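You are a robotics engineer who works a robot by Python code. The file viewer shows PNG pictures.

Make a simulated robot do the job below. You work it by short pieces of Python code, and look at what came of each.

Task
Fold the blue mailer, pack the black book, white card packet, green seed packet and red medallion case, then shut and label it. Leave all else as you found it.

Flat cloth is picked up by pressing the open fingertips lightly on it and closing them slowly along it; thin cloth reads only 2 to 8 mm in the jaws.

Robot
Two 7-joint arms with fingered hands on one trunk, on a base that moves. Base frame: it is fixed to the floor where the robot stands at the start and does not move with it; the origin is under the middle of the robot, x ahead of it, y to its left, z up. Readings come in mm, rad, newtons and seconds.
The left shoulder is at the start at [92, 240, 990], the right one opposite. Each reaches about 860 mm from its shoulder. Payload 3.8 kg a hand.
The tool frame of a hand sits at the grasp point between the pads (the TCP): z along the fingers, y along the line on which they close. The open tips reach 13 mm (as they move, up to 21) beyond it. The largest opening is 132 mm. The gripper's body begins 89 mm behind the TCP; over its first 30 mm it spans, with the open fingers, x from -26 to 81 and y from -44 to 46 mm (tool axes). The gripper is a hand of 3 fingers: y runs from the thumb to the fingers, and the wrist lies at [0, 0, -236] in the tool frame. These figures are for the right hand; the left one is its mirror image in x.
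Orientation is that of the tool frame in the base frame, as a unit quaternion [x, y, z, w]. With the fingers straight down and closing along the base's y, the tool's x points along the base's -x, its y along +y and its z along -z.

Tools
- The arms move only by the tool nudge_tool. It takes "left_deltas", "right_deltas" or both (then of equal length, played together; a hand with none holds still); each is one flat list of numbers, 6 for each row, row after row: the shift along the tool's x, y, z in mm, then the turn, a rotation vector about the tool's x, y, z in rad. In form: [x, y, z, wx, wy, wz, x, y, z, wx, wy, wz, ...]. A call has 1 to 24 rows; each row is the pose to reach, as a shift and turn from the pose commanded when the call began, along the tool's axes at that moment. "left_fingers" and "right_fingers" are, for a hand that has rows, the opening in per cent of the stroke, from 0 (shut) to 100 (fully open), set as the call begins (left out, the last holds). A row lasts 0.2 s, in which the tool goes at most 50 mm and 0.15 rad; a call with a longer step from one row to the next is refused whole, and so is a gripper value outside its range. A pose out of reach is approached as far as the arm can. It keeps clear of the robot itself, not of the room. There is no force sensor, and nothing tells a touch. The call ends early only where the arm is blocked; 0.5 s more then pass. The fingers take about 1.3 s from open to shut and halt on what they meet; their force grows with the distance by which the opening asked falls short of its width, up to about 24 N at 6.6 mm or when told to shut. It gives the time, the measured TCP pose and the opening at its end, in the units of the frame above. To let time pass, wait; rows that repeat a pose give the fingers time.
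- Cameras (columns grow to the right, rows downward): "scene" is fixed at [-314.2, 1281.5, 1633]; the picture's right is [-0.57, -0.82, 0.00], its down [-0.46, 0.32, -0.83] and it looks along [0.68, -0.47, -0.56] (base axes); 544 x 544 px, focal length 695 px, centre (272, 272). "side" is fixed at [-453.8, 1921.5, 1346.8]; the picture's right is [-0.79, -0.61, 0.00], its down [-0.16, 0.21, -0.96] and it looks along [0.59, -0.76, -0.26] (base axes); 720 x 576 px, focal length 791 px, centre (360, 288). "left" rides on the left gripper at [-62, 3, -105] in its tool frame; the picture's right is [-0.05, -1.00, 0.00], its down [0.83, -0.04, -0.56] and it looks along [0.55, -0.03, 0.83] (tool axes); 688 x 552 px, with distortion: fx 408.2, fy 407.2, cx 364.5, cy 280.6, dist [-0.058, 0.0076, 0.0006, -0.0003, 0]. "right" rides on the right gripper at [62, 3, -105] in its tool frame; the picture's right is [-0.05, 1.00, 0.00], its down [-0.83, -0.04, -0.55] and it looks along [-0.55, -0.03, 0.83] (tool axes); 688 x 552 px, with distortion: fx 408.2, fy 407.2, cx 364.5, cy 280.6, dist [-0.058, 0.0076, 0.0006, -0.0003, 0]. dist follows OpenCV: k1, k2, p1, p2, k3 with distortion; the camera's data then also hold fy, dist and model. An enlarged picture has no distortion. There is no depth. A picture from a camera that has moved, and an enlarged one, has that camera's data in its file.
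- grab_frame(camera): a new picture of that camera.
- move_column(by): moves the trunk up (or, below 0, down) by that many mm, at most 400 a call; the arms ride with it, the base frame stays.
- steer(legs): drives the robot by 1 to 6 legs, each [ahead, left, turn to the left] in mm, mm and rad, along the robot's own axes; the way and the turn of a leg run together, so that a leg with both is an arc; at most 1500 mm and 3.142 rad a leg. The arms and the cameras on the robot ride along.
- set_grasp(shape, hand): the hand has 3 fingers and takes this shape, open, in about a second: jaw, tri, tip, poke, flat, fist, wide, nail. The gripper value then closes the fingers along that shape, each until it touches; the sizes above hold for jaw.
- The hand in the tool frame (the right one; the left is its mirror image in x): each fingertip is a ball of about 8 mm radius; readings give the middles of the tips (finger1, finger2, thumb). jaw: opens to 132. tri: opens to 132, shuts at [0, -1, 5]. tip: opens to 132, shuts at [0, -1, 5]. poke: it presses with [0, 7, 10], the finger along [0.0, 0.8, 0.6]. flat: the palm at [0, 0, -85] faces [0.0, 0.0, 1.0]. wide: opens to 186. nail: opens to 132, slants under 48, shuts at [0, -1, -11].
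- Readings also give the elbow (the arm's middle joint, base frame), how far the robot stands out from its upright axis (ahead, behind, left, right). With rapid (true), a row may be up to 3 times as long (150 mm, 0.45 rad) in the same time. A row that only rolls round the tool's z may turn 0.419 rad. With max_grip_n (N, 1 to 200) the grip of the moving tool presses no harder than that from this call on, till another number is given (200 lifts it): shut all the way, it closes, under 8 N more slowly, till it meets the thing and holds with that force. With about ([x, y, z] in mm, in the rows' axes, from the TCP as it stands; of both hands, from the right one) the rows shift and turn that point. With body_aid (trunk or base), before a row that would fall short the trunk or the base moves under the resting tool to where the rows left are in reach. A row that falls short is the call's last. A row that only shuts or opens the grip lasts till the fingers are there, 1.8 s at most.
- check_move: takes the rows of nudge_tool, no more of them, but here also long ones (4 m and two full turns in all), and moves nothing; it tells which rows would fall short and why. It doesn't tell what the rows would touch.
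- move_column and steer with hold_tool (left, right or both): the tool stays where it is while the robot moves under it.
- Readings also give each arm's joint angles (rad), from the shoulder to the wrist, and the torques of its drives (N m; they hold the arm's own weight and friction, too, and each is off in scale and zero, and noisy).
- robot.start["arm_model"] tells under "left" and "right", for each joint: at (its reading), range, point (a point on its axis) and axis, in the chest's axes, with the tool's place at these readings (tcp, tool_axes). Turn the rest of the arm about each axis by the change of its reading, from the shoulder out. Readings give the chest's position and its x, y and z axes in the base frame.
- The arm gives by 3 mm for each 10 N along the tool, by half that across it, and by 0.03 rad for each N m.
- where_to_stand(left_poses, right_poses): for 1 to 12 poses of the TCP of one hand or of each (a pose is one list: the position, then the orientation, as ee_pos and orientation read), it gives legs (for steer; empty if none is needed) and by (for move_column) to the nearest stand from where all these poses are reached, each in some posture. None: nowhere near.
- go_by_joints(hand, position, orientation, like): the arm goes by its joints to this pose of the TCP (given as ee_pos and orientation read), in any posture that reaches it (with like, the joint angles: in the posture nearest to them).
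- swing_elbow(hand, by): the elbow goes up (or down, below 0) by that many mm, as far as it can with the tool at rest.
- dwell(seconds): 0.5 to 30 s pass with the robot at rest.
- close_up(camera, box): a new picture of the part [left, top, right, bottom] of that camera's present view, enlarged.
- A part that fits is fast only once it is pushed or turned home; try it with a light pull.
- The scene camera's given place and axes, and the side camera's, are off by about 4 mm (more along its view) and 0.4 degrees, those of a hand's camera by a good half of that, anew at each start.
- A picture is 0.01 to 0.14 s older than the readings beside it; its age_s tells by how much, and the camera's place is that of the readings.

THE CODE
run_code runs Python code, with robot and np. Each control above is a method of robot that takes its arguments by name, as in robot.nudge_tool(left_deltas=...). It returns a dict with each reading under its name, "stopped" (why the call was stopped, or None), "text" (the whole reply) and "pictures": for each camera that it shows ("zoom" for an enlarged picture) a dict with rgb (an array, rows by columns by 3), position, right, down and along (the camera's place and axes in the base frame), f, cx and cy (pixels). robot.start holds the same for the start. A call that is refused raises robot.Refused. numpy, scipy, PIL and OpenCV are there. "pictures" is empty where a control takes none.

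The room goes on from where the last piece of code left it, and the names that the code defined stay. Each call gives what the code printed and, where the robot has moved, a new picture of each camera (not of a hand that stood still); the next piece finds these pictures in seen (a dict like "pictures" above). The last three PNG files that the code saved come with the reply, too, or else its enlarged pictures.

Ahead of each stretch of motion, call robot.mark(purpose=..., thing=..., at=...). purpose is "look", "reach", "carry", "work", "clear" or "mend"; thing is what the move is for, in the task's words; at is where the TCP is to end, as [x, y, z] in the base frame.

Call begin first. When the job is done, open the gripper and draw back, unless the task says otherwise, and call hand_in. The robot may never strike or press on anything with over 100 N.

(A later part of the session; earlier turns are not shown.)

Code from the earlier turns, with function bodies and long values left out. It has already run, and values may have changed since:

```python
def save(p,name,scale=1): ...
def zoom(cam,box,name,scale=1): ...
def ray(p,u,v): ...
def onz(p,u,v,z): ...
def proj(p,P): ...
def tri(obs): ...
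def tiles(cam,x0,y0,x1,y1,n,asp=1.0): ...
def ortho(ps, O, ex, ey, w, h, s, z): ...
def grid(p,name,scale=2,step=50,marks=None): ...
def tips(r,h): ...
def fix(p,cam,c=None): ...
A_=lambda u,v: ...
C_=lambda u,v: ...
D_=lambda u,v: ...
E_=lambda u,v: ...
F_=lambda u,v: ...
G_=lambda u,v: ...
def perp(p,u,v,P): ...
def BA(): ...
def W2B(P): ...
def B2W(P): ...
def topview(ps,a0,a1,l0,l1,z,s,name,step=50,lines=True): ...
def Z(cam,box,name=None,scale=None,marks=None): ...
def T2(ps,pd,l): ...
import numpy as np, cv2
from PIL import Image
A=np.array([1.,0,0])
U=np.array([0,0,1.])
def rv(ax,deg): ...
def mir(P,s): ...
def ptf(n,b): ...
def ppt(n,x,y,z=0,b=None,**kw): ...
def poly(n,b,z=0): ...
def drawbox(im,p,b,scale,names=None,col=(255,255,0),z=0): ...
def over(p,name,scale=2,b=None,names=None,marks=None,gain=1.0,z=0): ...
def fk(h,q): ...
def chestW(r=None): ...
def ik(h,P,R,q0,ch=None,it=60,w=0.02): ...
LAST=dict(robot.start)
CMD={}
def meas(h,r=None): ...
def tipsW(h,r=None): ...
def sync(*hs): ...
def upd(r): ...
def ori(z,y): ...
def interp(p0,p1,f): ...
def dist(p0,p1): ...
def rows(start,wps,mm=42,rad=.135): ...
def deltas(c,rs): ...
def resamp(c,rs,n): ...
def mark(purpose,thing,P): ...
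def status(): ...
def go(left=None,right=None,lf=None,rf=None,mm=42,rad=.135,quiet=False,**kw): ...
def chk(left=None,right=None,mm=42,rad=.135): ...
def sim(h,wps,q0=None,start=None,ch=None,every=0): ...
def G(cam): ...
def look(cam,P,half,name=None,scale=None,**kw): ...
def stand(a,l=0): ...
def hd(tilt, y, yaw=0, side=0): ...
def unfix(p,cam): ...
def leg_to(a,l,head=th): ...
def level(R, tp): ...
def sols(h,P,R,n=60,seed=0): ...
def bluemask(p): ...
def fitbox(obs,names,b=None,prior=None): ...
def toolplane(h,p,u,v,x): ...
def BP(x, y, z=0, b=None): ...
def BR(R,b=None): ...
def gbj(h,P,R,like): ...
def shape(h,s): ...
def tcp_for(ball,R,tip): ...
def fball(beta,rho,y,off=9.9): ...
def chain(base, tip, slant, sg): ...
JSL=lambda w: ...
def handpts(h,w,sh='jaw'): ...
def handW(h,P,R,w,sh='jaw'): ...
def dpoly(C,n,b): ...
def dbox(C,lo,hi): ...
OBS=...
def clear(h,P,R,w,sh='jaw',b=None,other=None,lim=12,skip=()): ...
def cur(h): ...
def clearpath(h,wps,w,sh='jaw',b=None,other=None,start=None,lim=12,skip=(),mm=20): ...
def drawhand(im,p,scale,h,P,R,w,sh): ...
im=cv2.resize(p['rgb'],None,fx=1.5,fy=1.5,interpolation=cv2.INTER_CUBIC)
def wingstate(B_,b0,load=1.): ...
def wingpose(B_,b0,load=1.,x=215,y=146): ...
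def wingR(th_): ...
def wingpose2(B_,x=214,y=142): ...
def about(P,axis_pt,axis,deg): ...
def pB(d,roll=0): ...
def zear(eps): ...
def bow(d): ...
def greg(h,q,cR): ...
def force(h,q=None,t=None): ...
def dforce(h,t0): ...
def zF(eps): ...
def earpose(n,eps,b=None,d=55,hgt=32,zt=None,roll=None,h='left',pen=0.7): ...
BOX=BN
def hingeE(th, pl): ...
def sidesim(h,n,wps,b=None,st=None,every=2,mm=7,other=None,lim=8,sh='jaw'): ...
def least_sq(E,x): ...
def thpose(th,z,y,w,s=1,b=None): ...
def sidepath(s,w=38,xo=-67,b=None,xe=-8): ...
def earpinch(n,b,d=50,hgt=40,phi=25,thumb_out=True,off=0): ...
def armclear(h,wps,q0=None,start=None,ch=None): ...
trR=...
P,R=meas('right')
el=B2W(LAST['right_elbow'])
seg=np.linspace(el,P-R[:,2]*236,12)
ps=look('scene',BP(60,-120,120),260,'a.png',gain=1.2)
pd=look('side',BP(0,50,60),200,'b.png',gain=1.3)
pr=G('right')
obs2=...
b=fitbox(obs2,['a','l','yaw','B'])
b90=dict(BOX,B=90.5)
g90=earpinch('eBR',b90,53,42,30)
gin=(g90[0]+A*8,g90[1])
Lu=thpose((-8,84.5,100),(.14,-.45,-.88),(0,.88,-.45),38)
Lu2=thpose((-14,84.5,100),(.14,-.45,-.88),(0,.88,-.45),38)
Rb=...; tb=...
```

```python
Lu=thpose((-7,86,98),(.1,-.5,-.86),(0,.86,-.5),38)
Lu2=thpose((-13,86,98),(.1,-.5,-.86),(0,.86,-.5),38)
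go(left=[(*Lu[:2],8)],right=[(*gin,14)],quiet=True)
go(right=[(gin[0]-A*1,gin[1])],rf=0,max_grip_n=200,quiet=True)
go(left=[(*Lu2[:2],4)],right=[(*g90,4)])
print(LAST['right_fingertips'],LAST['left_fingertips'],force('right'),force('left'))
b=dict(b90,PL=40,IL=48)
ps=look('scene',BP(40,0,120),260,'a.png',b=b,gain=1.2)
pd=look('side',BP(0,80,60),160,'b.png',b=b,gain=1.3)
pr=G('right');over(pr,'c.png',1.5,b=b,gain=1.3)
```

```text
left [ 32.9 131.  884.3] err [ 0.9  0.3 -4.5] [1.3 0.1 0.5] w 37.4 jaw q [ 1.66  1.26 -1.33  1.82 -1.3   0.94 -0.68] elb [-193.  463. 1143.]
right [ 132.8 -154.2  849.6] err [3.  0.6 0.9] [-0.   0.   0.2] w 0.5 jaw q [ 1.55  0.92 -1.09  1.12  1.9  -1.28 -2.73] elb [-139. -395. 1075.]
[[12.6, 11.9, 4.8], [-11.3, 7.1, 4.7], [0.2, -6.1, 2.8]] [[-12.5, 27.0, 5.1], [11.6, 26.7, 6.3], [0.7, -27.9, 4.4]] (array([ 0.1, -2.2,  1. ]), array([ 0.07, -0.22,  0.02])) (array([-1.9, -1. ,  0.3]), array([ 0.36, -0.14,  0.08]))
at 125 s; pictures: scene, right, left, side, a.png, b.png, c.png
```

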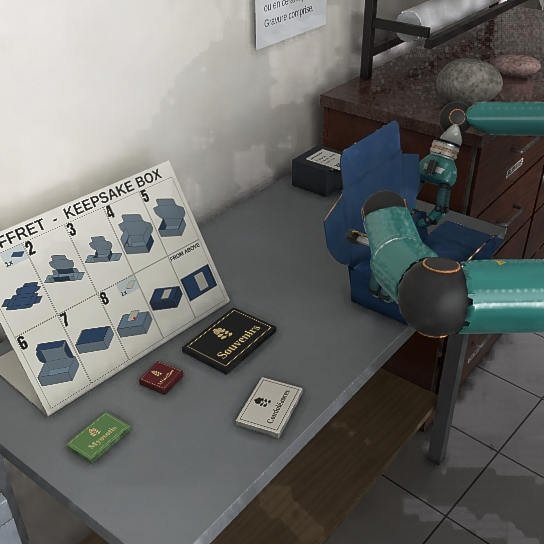

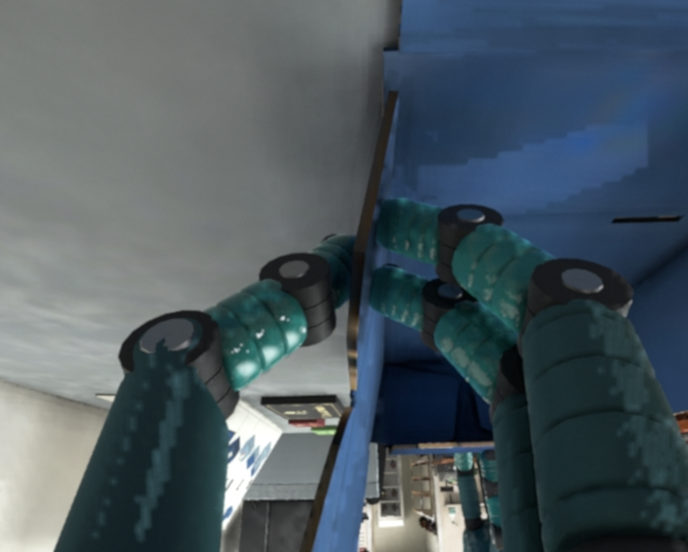

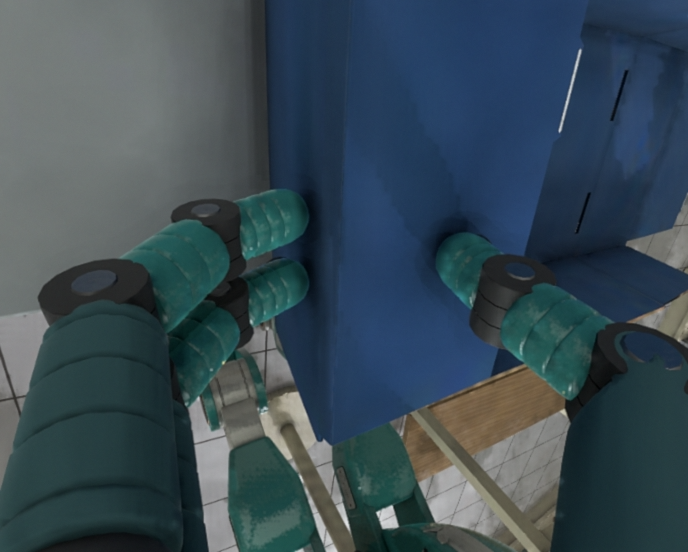

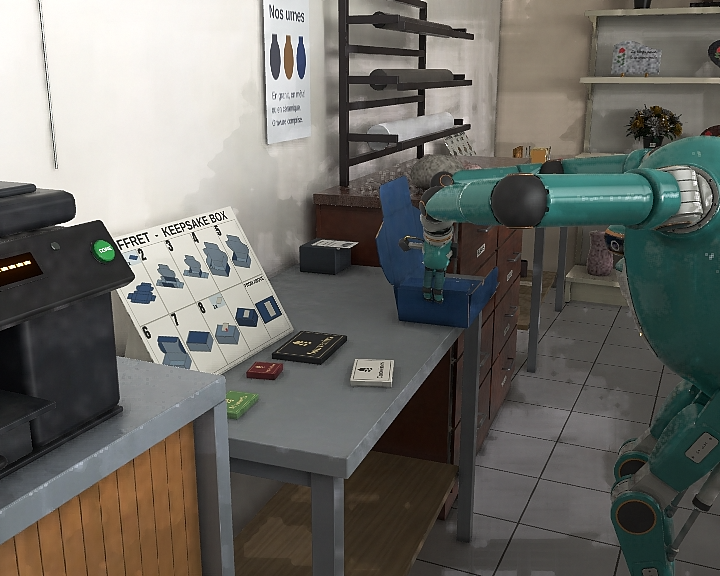

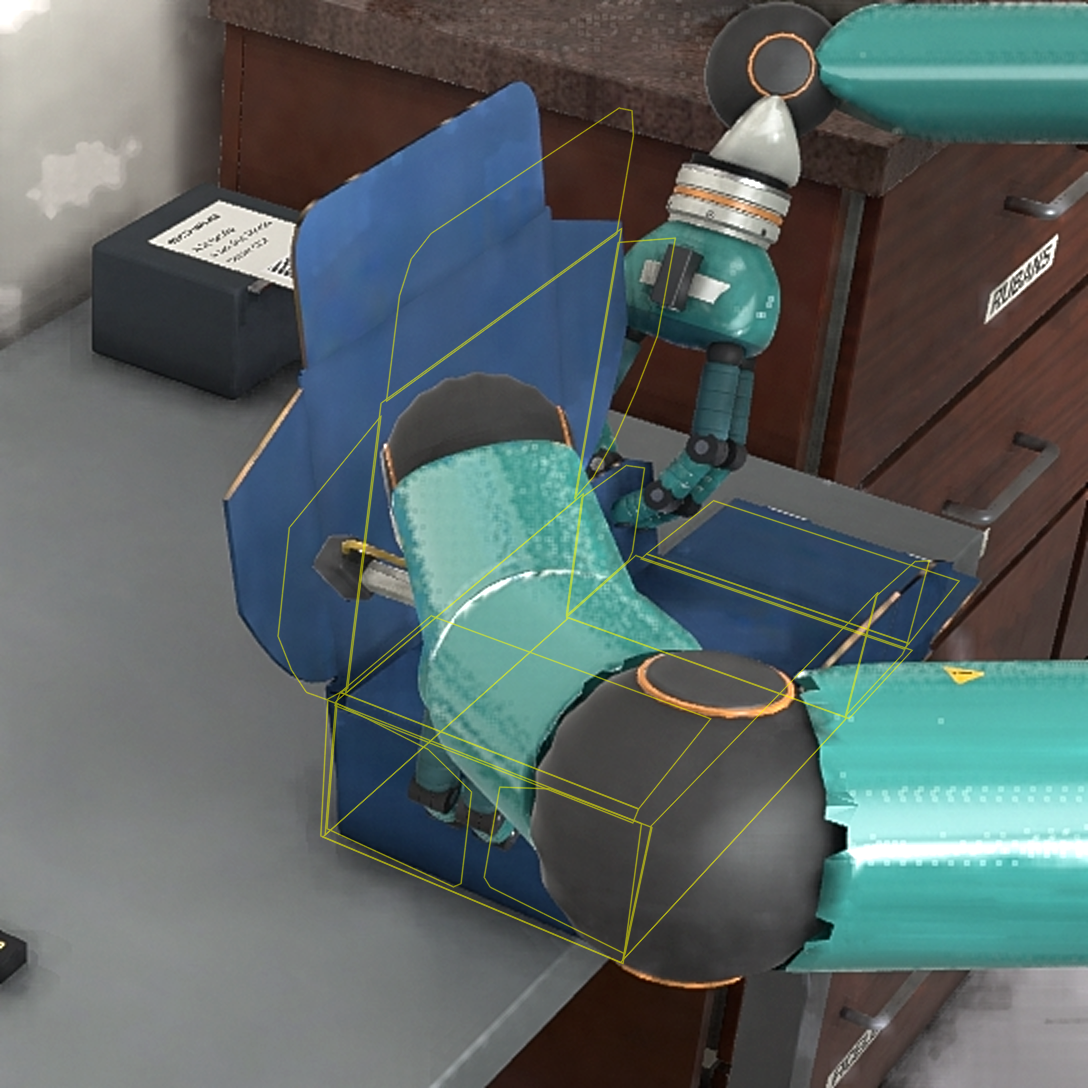

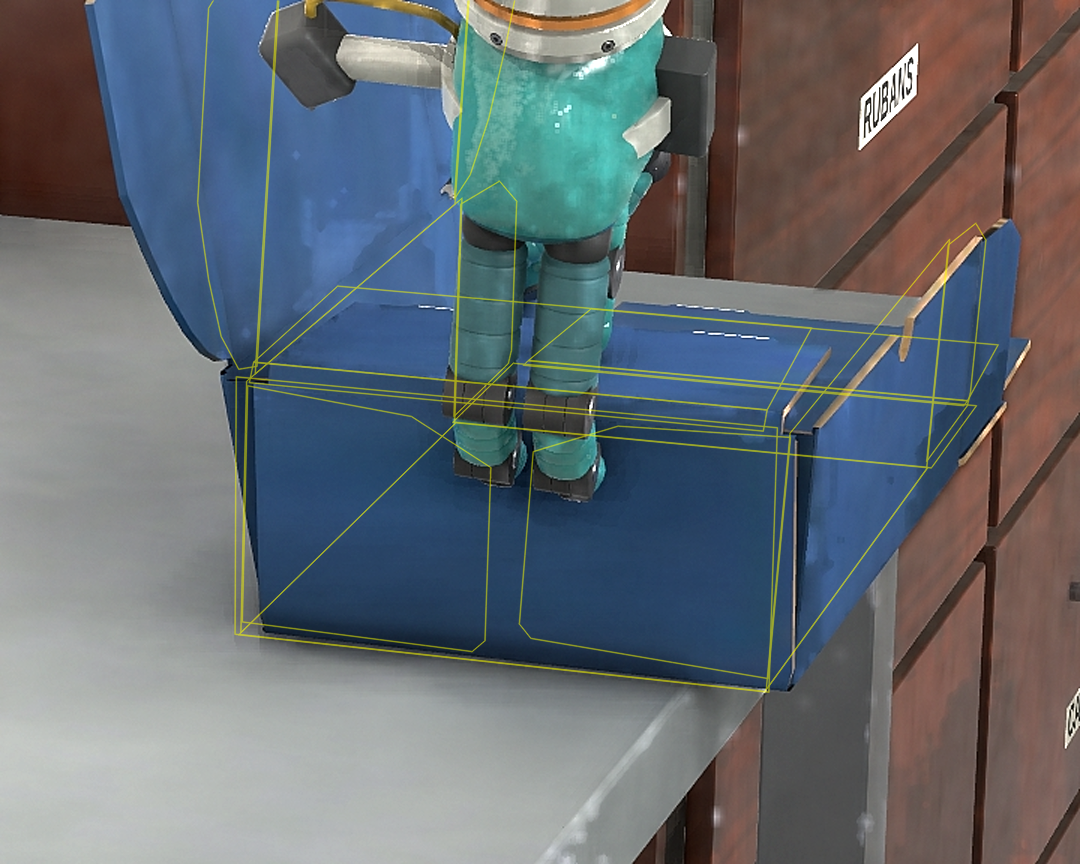

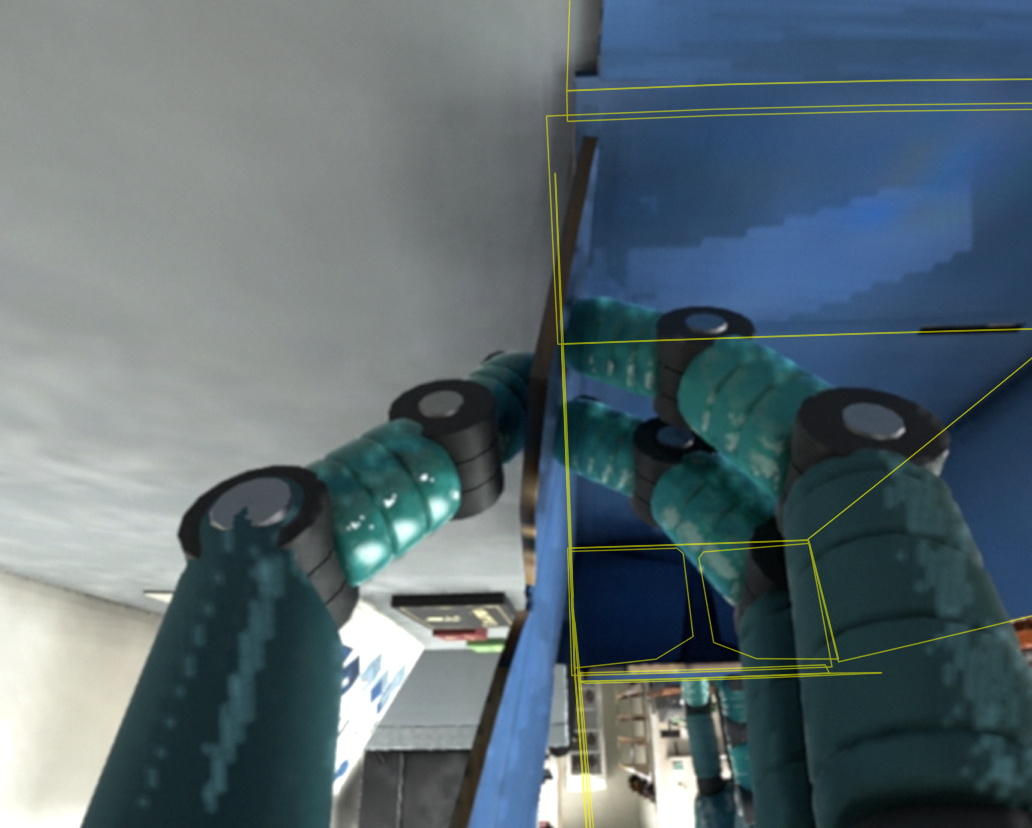

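```python
obs=[(pd,1.5,263,631,'SL',(80.4,123,-1.4)),(pd,1.5,790,691,'SL',(-80.4,123,-1.4)),(pd,1.5,795,440,'SL',(-80.4,202.8,-1.4)),(pd,1.5,221,371,'B',(156.7,121,-1.4)),(pd,1.5,816,428,'F',(-156.6,121,0)),
(pd,1.5,829,348,'IL',(-73,284.2,-1.4)),(pd,1.5,785,415,'IL',(-76.4,207,-1.4)),(pr,1.5,576,76,'SR',(80.4,-202.8,1.4)),(pr,1.5,919,330,'base',(-25,-116.6,1.4)),(pr,1.5,1021,327,'base',(-58,-116.6,1.4)),
(ps,2,736,499,'IR',(73,-284.2,1.4)),(ps,2,224,500,'wL',(280.7,181,0)),(ps,2,618,221,'wR',(280.7,-181,0)),(ps,2,550,208,'lid',(311.7,-112.3,0)),(ps,2,301,372,'lid',(311.7,112.3,0))]
b=fitbox(obs,['a','l','yaw','SL','PL','IL','B','F','lid'],b=dict(BOX,PL=40,IL=48));BOX.update(b)
over(ps,'a.png',2,gain=1.2);over(pd,'b.png',1.5,gain=1.3)
Rb,tb=ptf('base',BOX);print(((tipsW('left')-tb)@Rb).round(1))
# finger geometry from the right camera
pr=G('right');im=cv2.resize(pr['rgb'],None,fx=1.5,fy=1.5);drawhand(im,pr,1.5,'right',*meas('right'),2,'jaw');Image.fromarray(im).save('c.png')
```

```text
{'a': 41.9, 'l': 10.6, 'yaw': 0.8, 'SL': 80.9, 'PL': 59.3, 'IL': 39.7, 'B': 79.9, 'F': 86.5, 'lid': -1.0} res [1.3 0.9 1.2 1.3 0.1 0.1 0.6 1.5 1.8 2.2 2.3 0.6 0.4 0.9 1.3]
[[  5.2 142.4  65.5]
 [-18.6 140.1  62.5]
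 [ -7.2  93.9  91.5]]
Traceback (most recent call last):
  File "code100", line 8, in <module>
    pr=G('right');im=cv2.resize(pr['rgb'],None,fx=1.5,fy=1.5);drawhand(im,pr,1.5,'right',*meas('right'),2,'jaw');Image.fromarray(im).save('c.png')
                                                              ~~~~~~~~^^^^^^^^^^^^^^^^^^^^^^^^^^^^^^^^^^^^^^^^^^
cv2.error: OpenCV(4.12.0) :-1: error: (-5:Bad argument) in function 'circle'
> Overload resolution failed:
>  - Can't parse 'center'. Sequence item with index 0 has a wrong type
>  - Can't parse 'center'. Sequence item with index 0 has a wrong type
at 125 s; pictures: a.png, b.png
```

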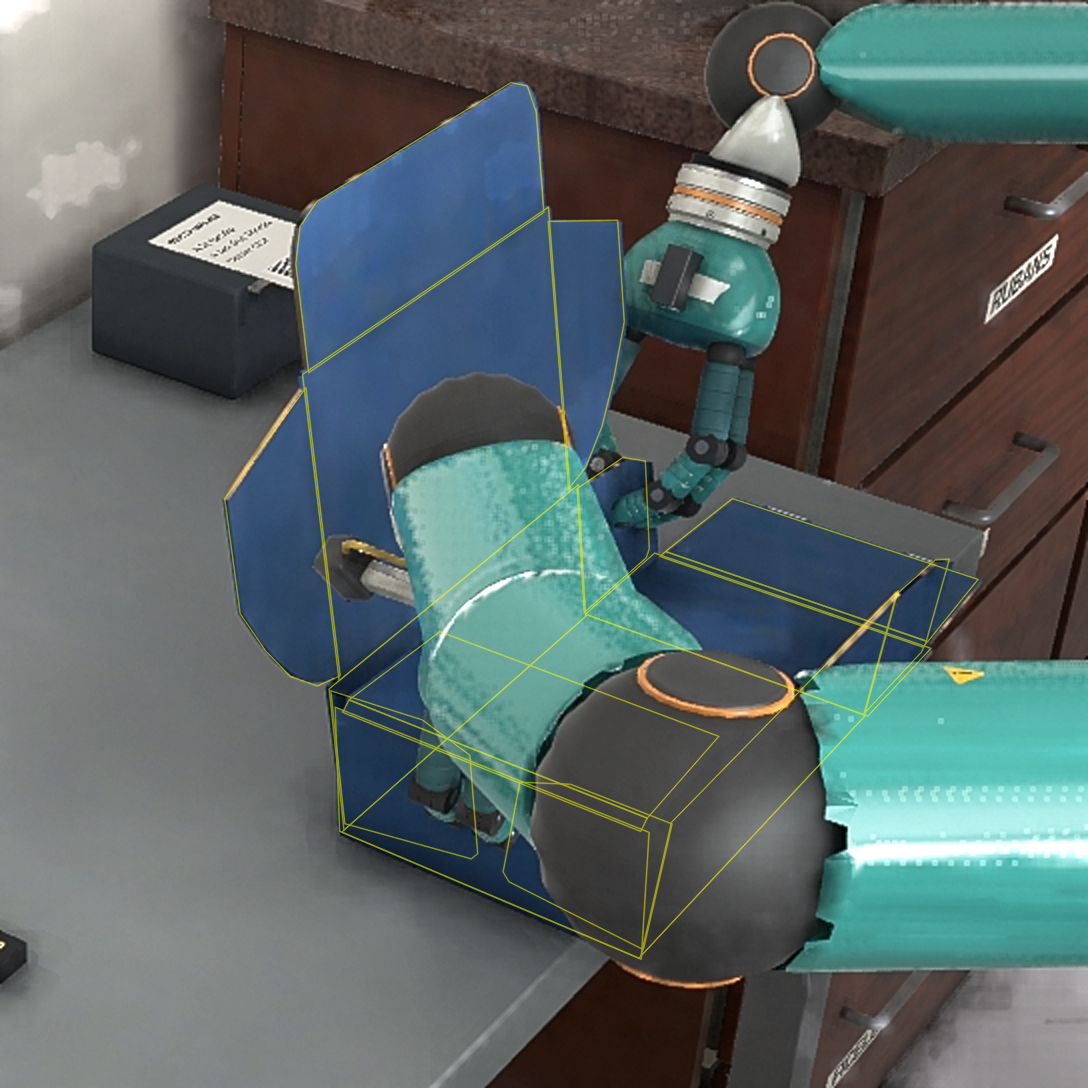

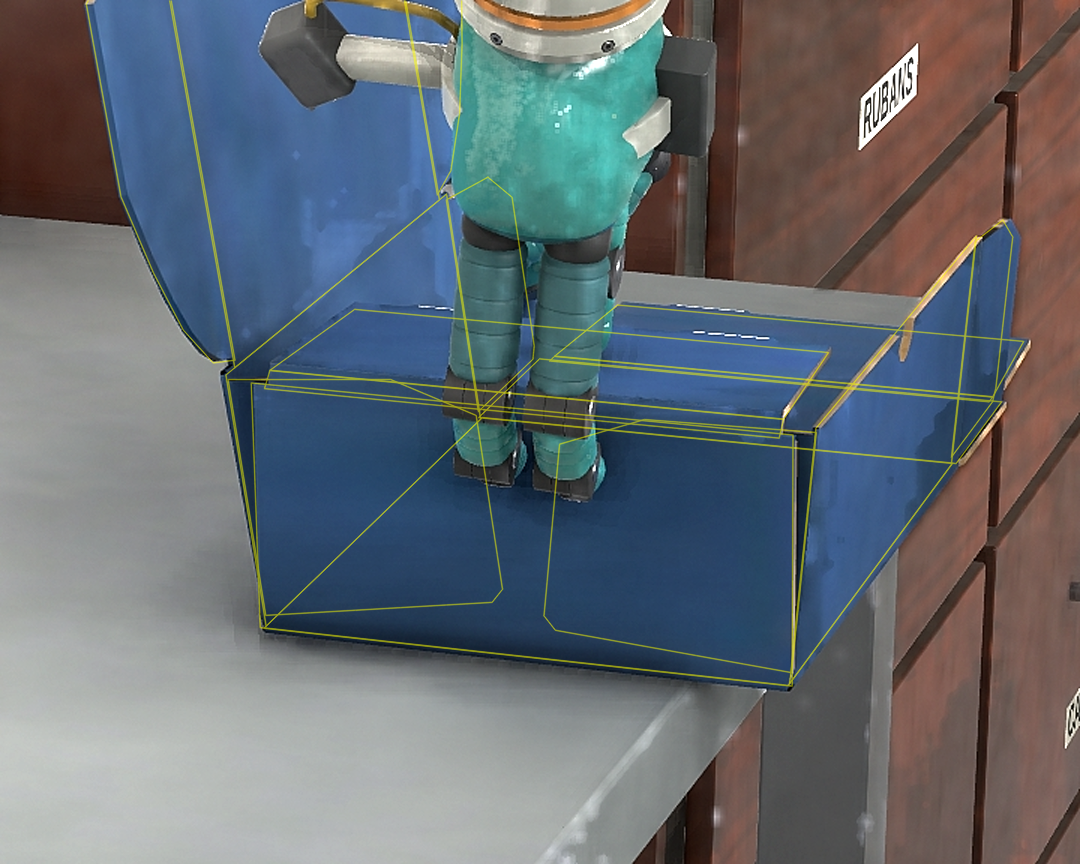

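```python
sync('left')
T=tipsW('right');pc=(T[2]+(T[0]+T[1])/2)/2
def earcoord(n,pc,b):
    Rw,tw=ptf(n[1],b);Q=(pc-tw)@Rw;return abs(Q[0])-79.2,np.hypot(abs(Q[1])-119.8,Q[2]),np.degrees(np.arctan2(Q[2],abs(Q[1])-119.8))
hg,dd,th0=earcoord('eBR',pc,BOX);print(hg,dd,th0)
Pm,Rm=meas('right');offc=CMD['right'][0]-Pm;print(offc)
loc=Rm.T@(pc-Pm)
def earhold(th,B,dz=0):
    p=ppt('eBR',79.2+hg,-(119.8+dd),b=dict(BOX,B=B,eBR=th));R=rv(U,-(th-th0)*.9)@g90[1]
    return p-R@loc+U*dz+np.array([-1,0,0.]),R
E1=earhold(15,84,-.3);E2=earhold(25,87.5,-1.0)
print(CMD['right'][0],E1[0],E2[0],clear('right',*E2,3,b=dict(BOX,B=87.5,eBR=25),lim=15))
Ld=thpose((-7,85,90),(.16,-.5,-.86),(0,.86,-.5),38)
print(clear('left',*Ld,b=dict(BOX,B=88,SL=89,PL=55,IL=42),lim=25))
mark('mend','blue mailer: square the back wall by its right ear',E2[0])
go(left=[(*Ld[:2],4)],quiet=True)
go(right=[(*E1,5),(*E2,5)])
print(LAST['right_fingertips'],LAST['left_fingertips'],force('right'),force('left'))
b=dict(BOX,B=87.5,eBR=25,SL=89,PL=55,IL=42)
ps=look('scene',BP(40,0,120),260,'a.png',b=b,gain=1.2)
pd=look('side',BP(0,80,60),160,'b.png',b=b,gain=1.3)
pr=G('right');over(pr,'c.png',1.5,b=b,gain=1.3)
```

```text
44.39018277172076 44.73739695315701 -0.021176516234722866
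[-2.9624371  -0.60116044 -0.87163709]
[ 129.8470484  -154.76720911  848.72836291] [ 116.7337196  -153.20698016  850.95378076] [ 106.31676036 -150.85930339  850.06908641] ['eBR:f1m -4']
['eFL:f2T 4', 'eBL:f1T 1', 'SL:f2T -3', 'PL:f2m 6', 'IL:thT -1']
left [ 30.4 122.6 883.6] err [-2.2  1.1  2.8] [-0.1  0.2 -0.6] w 36.9 jaw q [ 1.65  1.27 -1.34  1.87 -1.37  0.87 -0.63] elb [-194.  466. 1138.]
right [ 106.5 -151.1  852. ] err [ 0.1 -0.3  1.9] [-0.1 -0.   0.1] w 1.0 jaw q [ 1.49  1.1  -1.12  1.54  1.71 -1.02 -2.09] elb [-174. -441. 1085.]
[[11.4, 10.5, 4.0], [-11.3, 7.1, 4.7], [0.5, -5.1, 2.6]] [[-12.5, 27.0, 5.1], [12.4, 26.9, 5.3], [0.7, -27.9, 4.4]] (array([-2.9, -1.3,  2.4]), array([ 0.27, -0.52, -0.07])) (array([ 0.5, -3.1, -0.9]), array([ 0.33, -0.04,  0.13]))
at 128 s; pictures: scene, right, left, side, a.png, b.png, c.png
```

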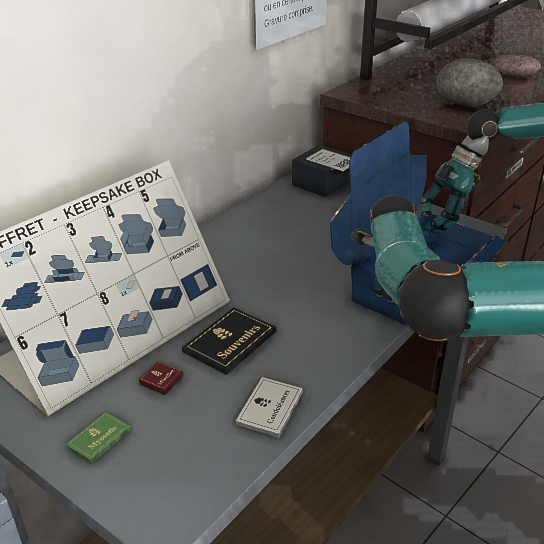

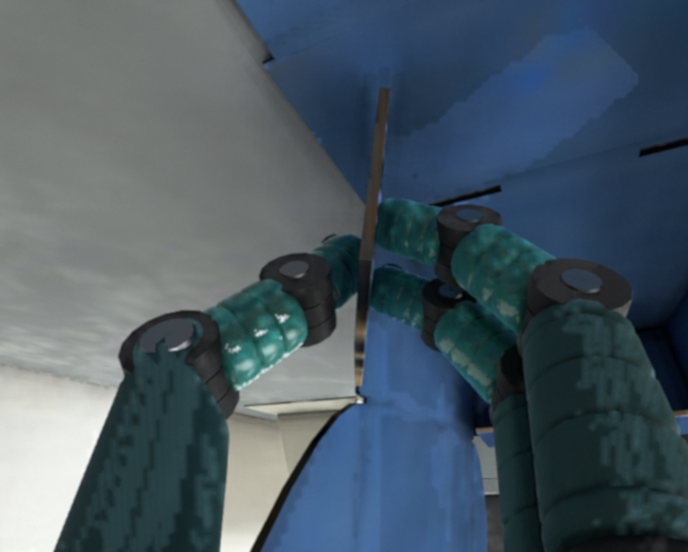

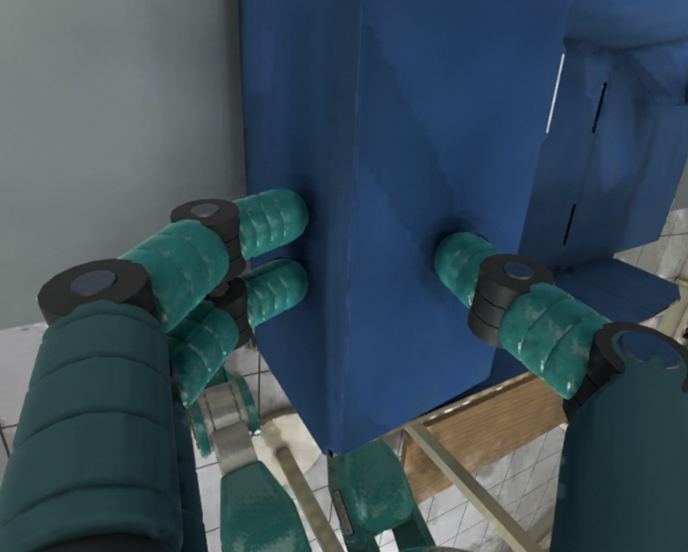

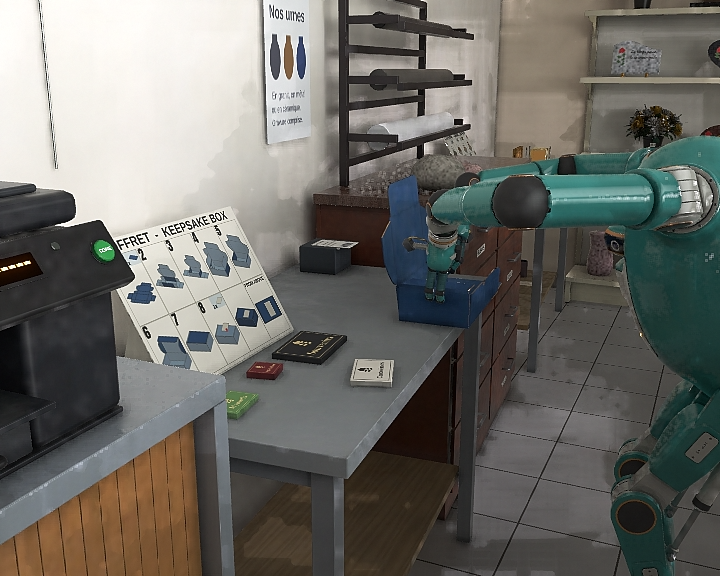

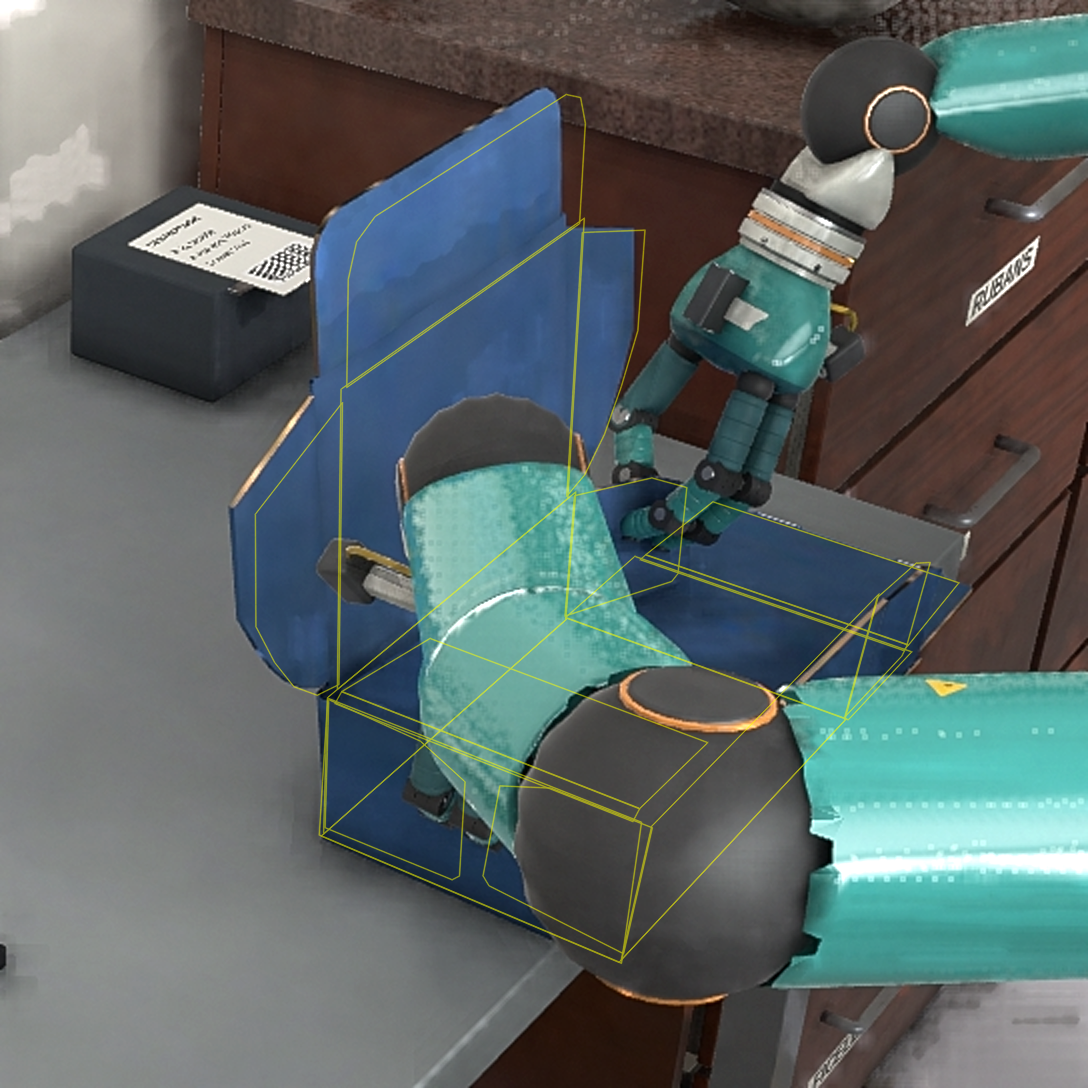

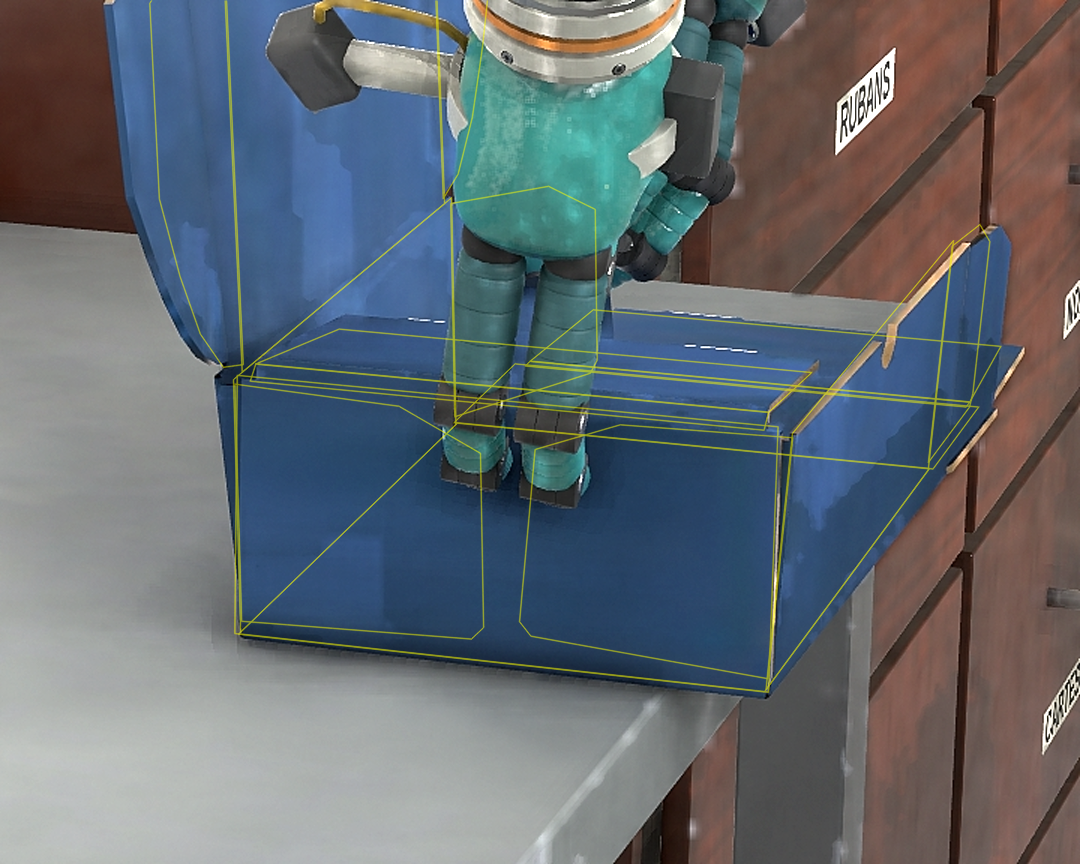

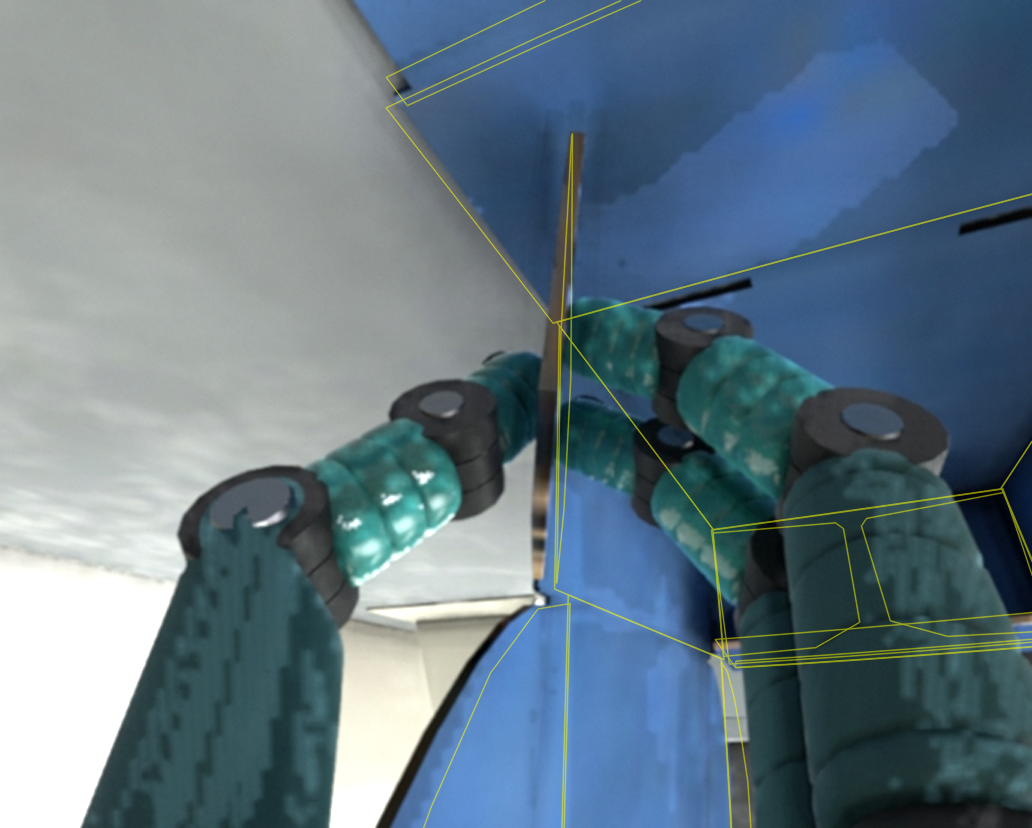

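```python
obs=[(pd,1.5,240,638,'SL',(80.4,123,-1.4)),(pd,1.5,765,697,'SL',(-80.4,123,-1.4)),(pd,1.5,780,436,'SL',(-80.4,202.8,-1.4)),(pd,1.5,216,373,'B',(156.7,121,-1.4)),(pd,1.5,791,433,'F',(-156.6,121,0)),
(pd,1.5,817,361,'IL',(-73,284.2,-1.4)),(pd,1.5,769,412,'IL',(-76.4,207,-1.4)),(pr,1.5,394,93,'SR',(80.4,-202.8,1.4)),(pr,1.5,960,230,'base',(-25,-116.6,1.4)),(pr,1.5,751,283,'base',(25,-116.6,1.4)),
(ps,2,971,589,'IR',(-73,-284.2,1.4)),(ps,2,231,508,'wL',(280.7,181,0)),(ps,2,635,231,'wR',(280.7,-181,0)),(ps,2,566,214,'lid',(311.7,-112.3,0)),(ps,2,311,379,'lid',(311.7,112.3,0)),(pr,1.5,577,133,'eBR',(86,-194.8,0))]
b=fitbox(obs,['a','l','yaw','SL','PL','IL','B','F','lid','eBR'],b=b);BOX.update(b)
Rb,tb=ptf('base',BOX);print(((tipsW('left')-tb)@Rb).round(1))
T=tipsW('right');pc=(T[2]+(T[0]+T[1])/2)/2;print(earcoord('eBR',pc,BOX))
print(ppt('eBL',150.4,170.3)-tb, ppt('eFL',-150.4,170.3)-tb)
p=look('right',BP(40,110,60),90,'a.png',gain=1.8)
p=look('side',BP(65,120,75),40,'b.png',gain=1.8,b=False)
```

```text
{'a': 39.9, 'l': 10.4, 'yaw': -0.1, 'SL': 88.0, 'PL': 63.2, 'IL': 32.3, 'B': 84.2, 'F': 86.8, 'lid': -1.6, 'eBR': 22.9} res [1.9 0.9 2.  1.5 0.3 0.4 0.5 1.6 1.5 2.6 2.4 1.2 2.6 0.3 2.  1. ]
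[[  3.4 134.1  64.9]
 [-21.1 131.8  61.5]
 [ -9.4  85.9  91.4]]
(np.float64(44.81282505479204), np.float64(43.598722906926234), np.float64(24.770513312460608))
[ 36.33634588 121.63445668  75.94899793] [-32.60657932 118.21230119  73.87372208]
at 128 s; pictures: a.png, b.png
```

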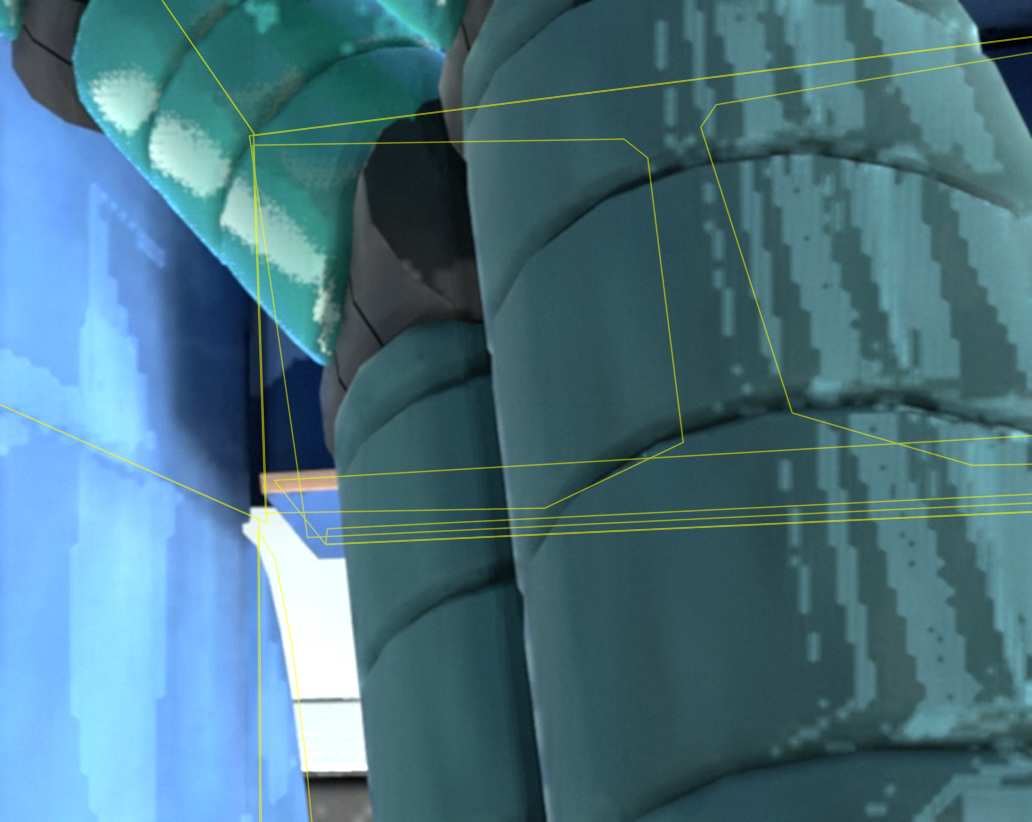

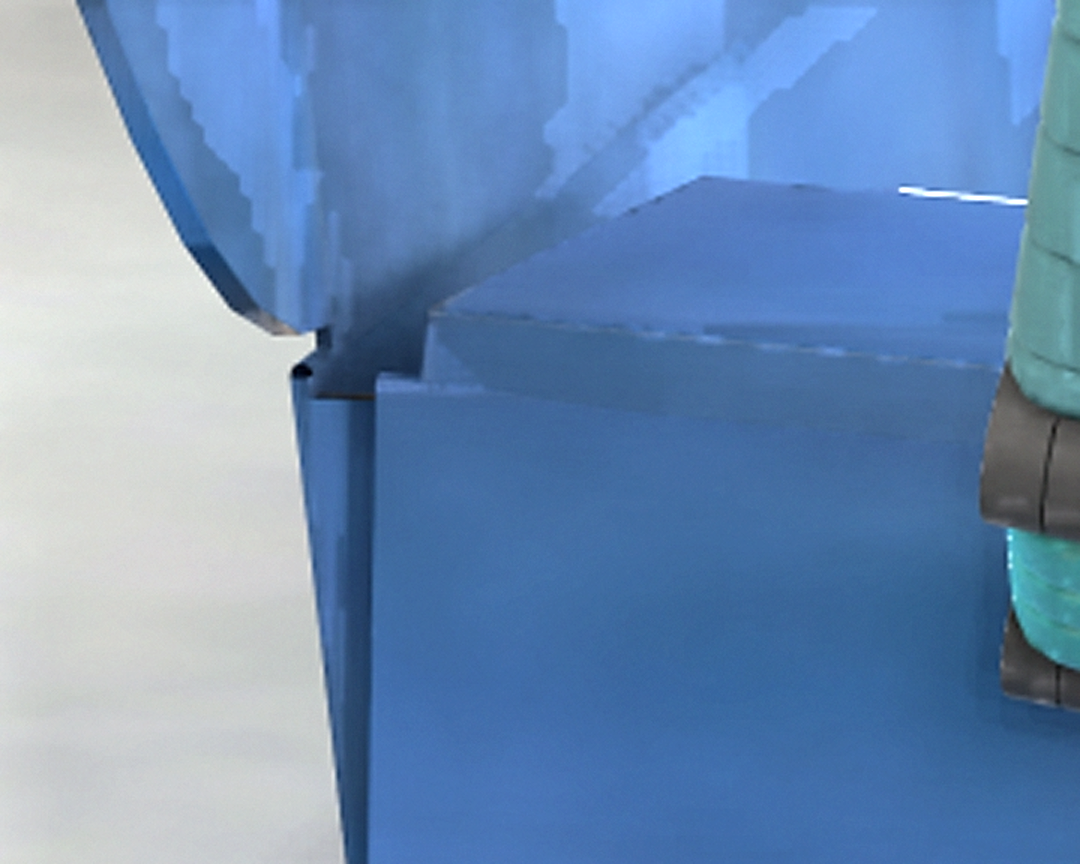

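```python
Pc,Rc=CMD['right'];hp=ppt('eBR',79.2+45,-119.8)
Rz=rv(U,-8);E3=(hp+Rz@(Pc-hp)-U*2.2,Rz@Rc)
go(right=[(*E3,4)],quiet=True)
def guard(h,wps,lim=7,mm=6,base=None):
    e0=meas(h)[0]-CMD[h][0] if base is None else base
    for w in wps:
        go(**{h:[(w[0],w[1],mm)]},quiet=True);e=meas(h)[0]-CMD[h][0];Rb,tb=ptf('base',BOX)
        print('err',e.round(1),'tips',((tipsW(h)-tb)@Rb).round(0).tolist(),np.array(LAST[h+'_fingertips'])[:,1],force(h)[0])
        if np.linalg.norm(e-e0)>lim: print('GUARD');return False
    return True
mark('work','blue mailer: fold the left inner flap down',thpose((-9,80.5,36),(.16,-.15,-.95),(0,1,-.15),38)[0])
D=[thpose((-9,84,76),(.16,-.42,-.88),(0,.9,-.4),38),thpose((-9,83,62),(.16,-.34,-.92),(0,.9,-.3),38)]
ok=guard('left',D)
status()
b=dict(BOX,B=87.5,SL=89,PL=60,IL=75)
pl=G('left');over(pl,'a.png',1.5,b=b,gain=1.3)
pd=look('side',BP(0,80,60),160,'b.png',b=b,gain=1.3)
pr=G('right');over(pr,'c.png',1.5,b=b,gain=1.3)
```

```text
err [-1.6 -0.2  2. ] tips [[2.0, 134.0, 54.0], [-22.0, 131.0, 51.0], [-11.0, 83.0, 77.0]] [ 27.   26.2 -27.9] [-1.3 -1.5 -1.3]
err [0.1 0.1 2.5] tips [[4.0, 135.0, 45.0], [-20.0, 133.0, 41.0], [-9.0, 82.0, 64.0]] [ 27.   26.4 -29.1] [-1.7  0.  -1. ]
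left [ 30.5 120.8 859.9] err [0.1 0.1 2.5] [ 0.   0.1 -0.3] w 37.4 jaw q [ 1.72  1.18 -1.43  1.86 -1.53  0.96 -0.5 ] elb [-171.  440. 1144.]
right [ 102.  -147.5  852.2] err [1.3 0.6 4.3] [ 0.2 -0.2  0.2] w 0.8 jaw q [ 1.49  1.13 -1.17  1.63  1.6  -0.94 -1.84] elb [-173. -451. 1093.]
at 131 s; pictures: scene, right, left, side, a.png, b.png, c.png
```

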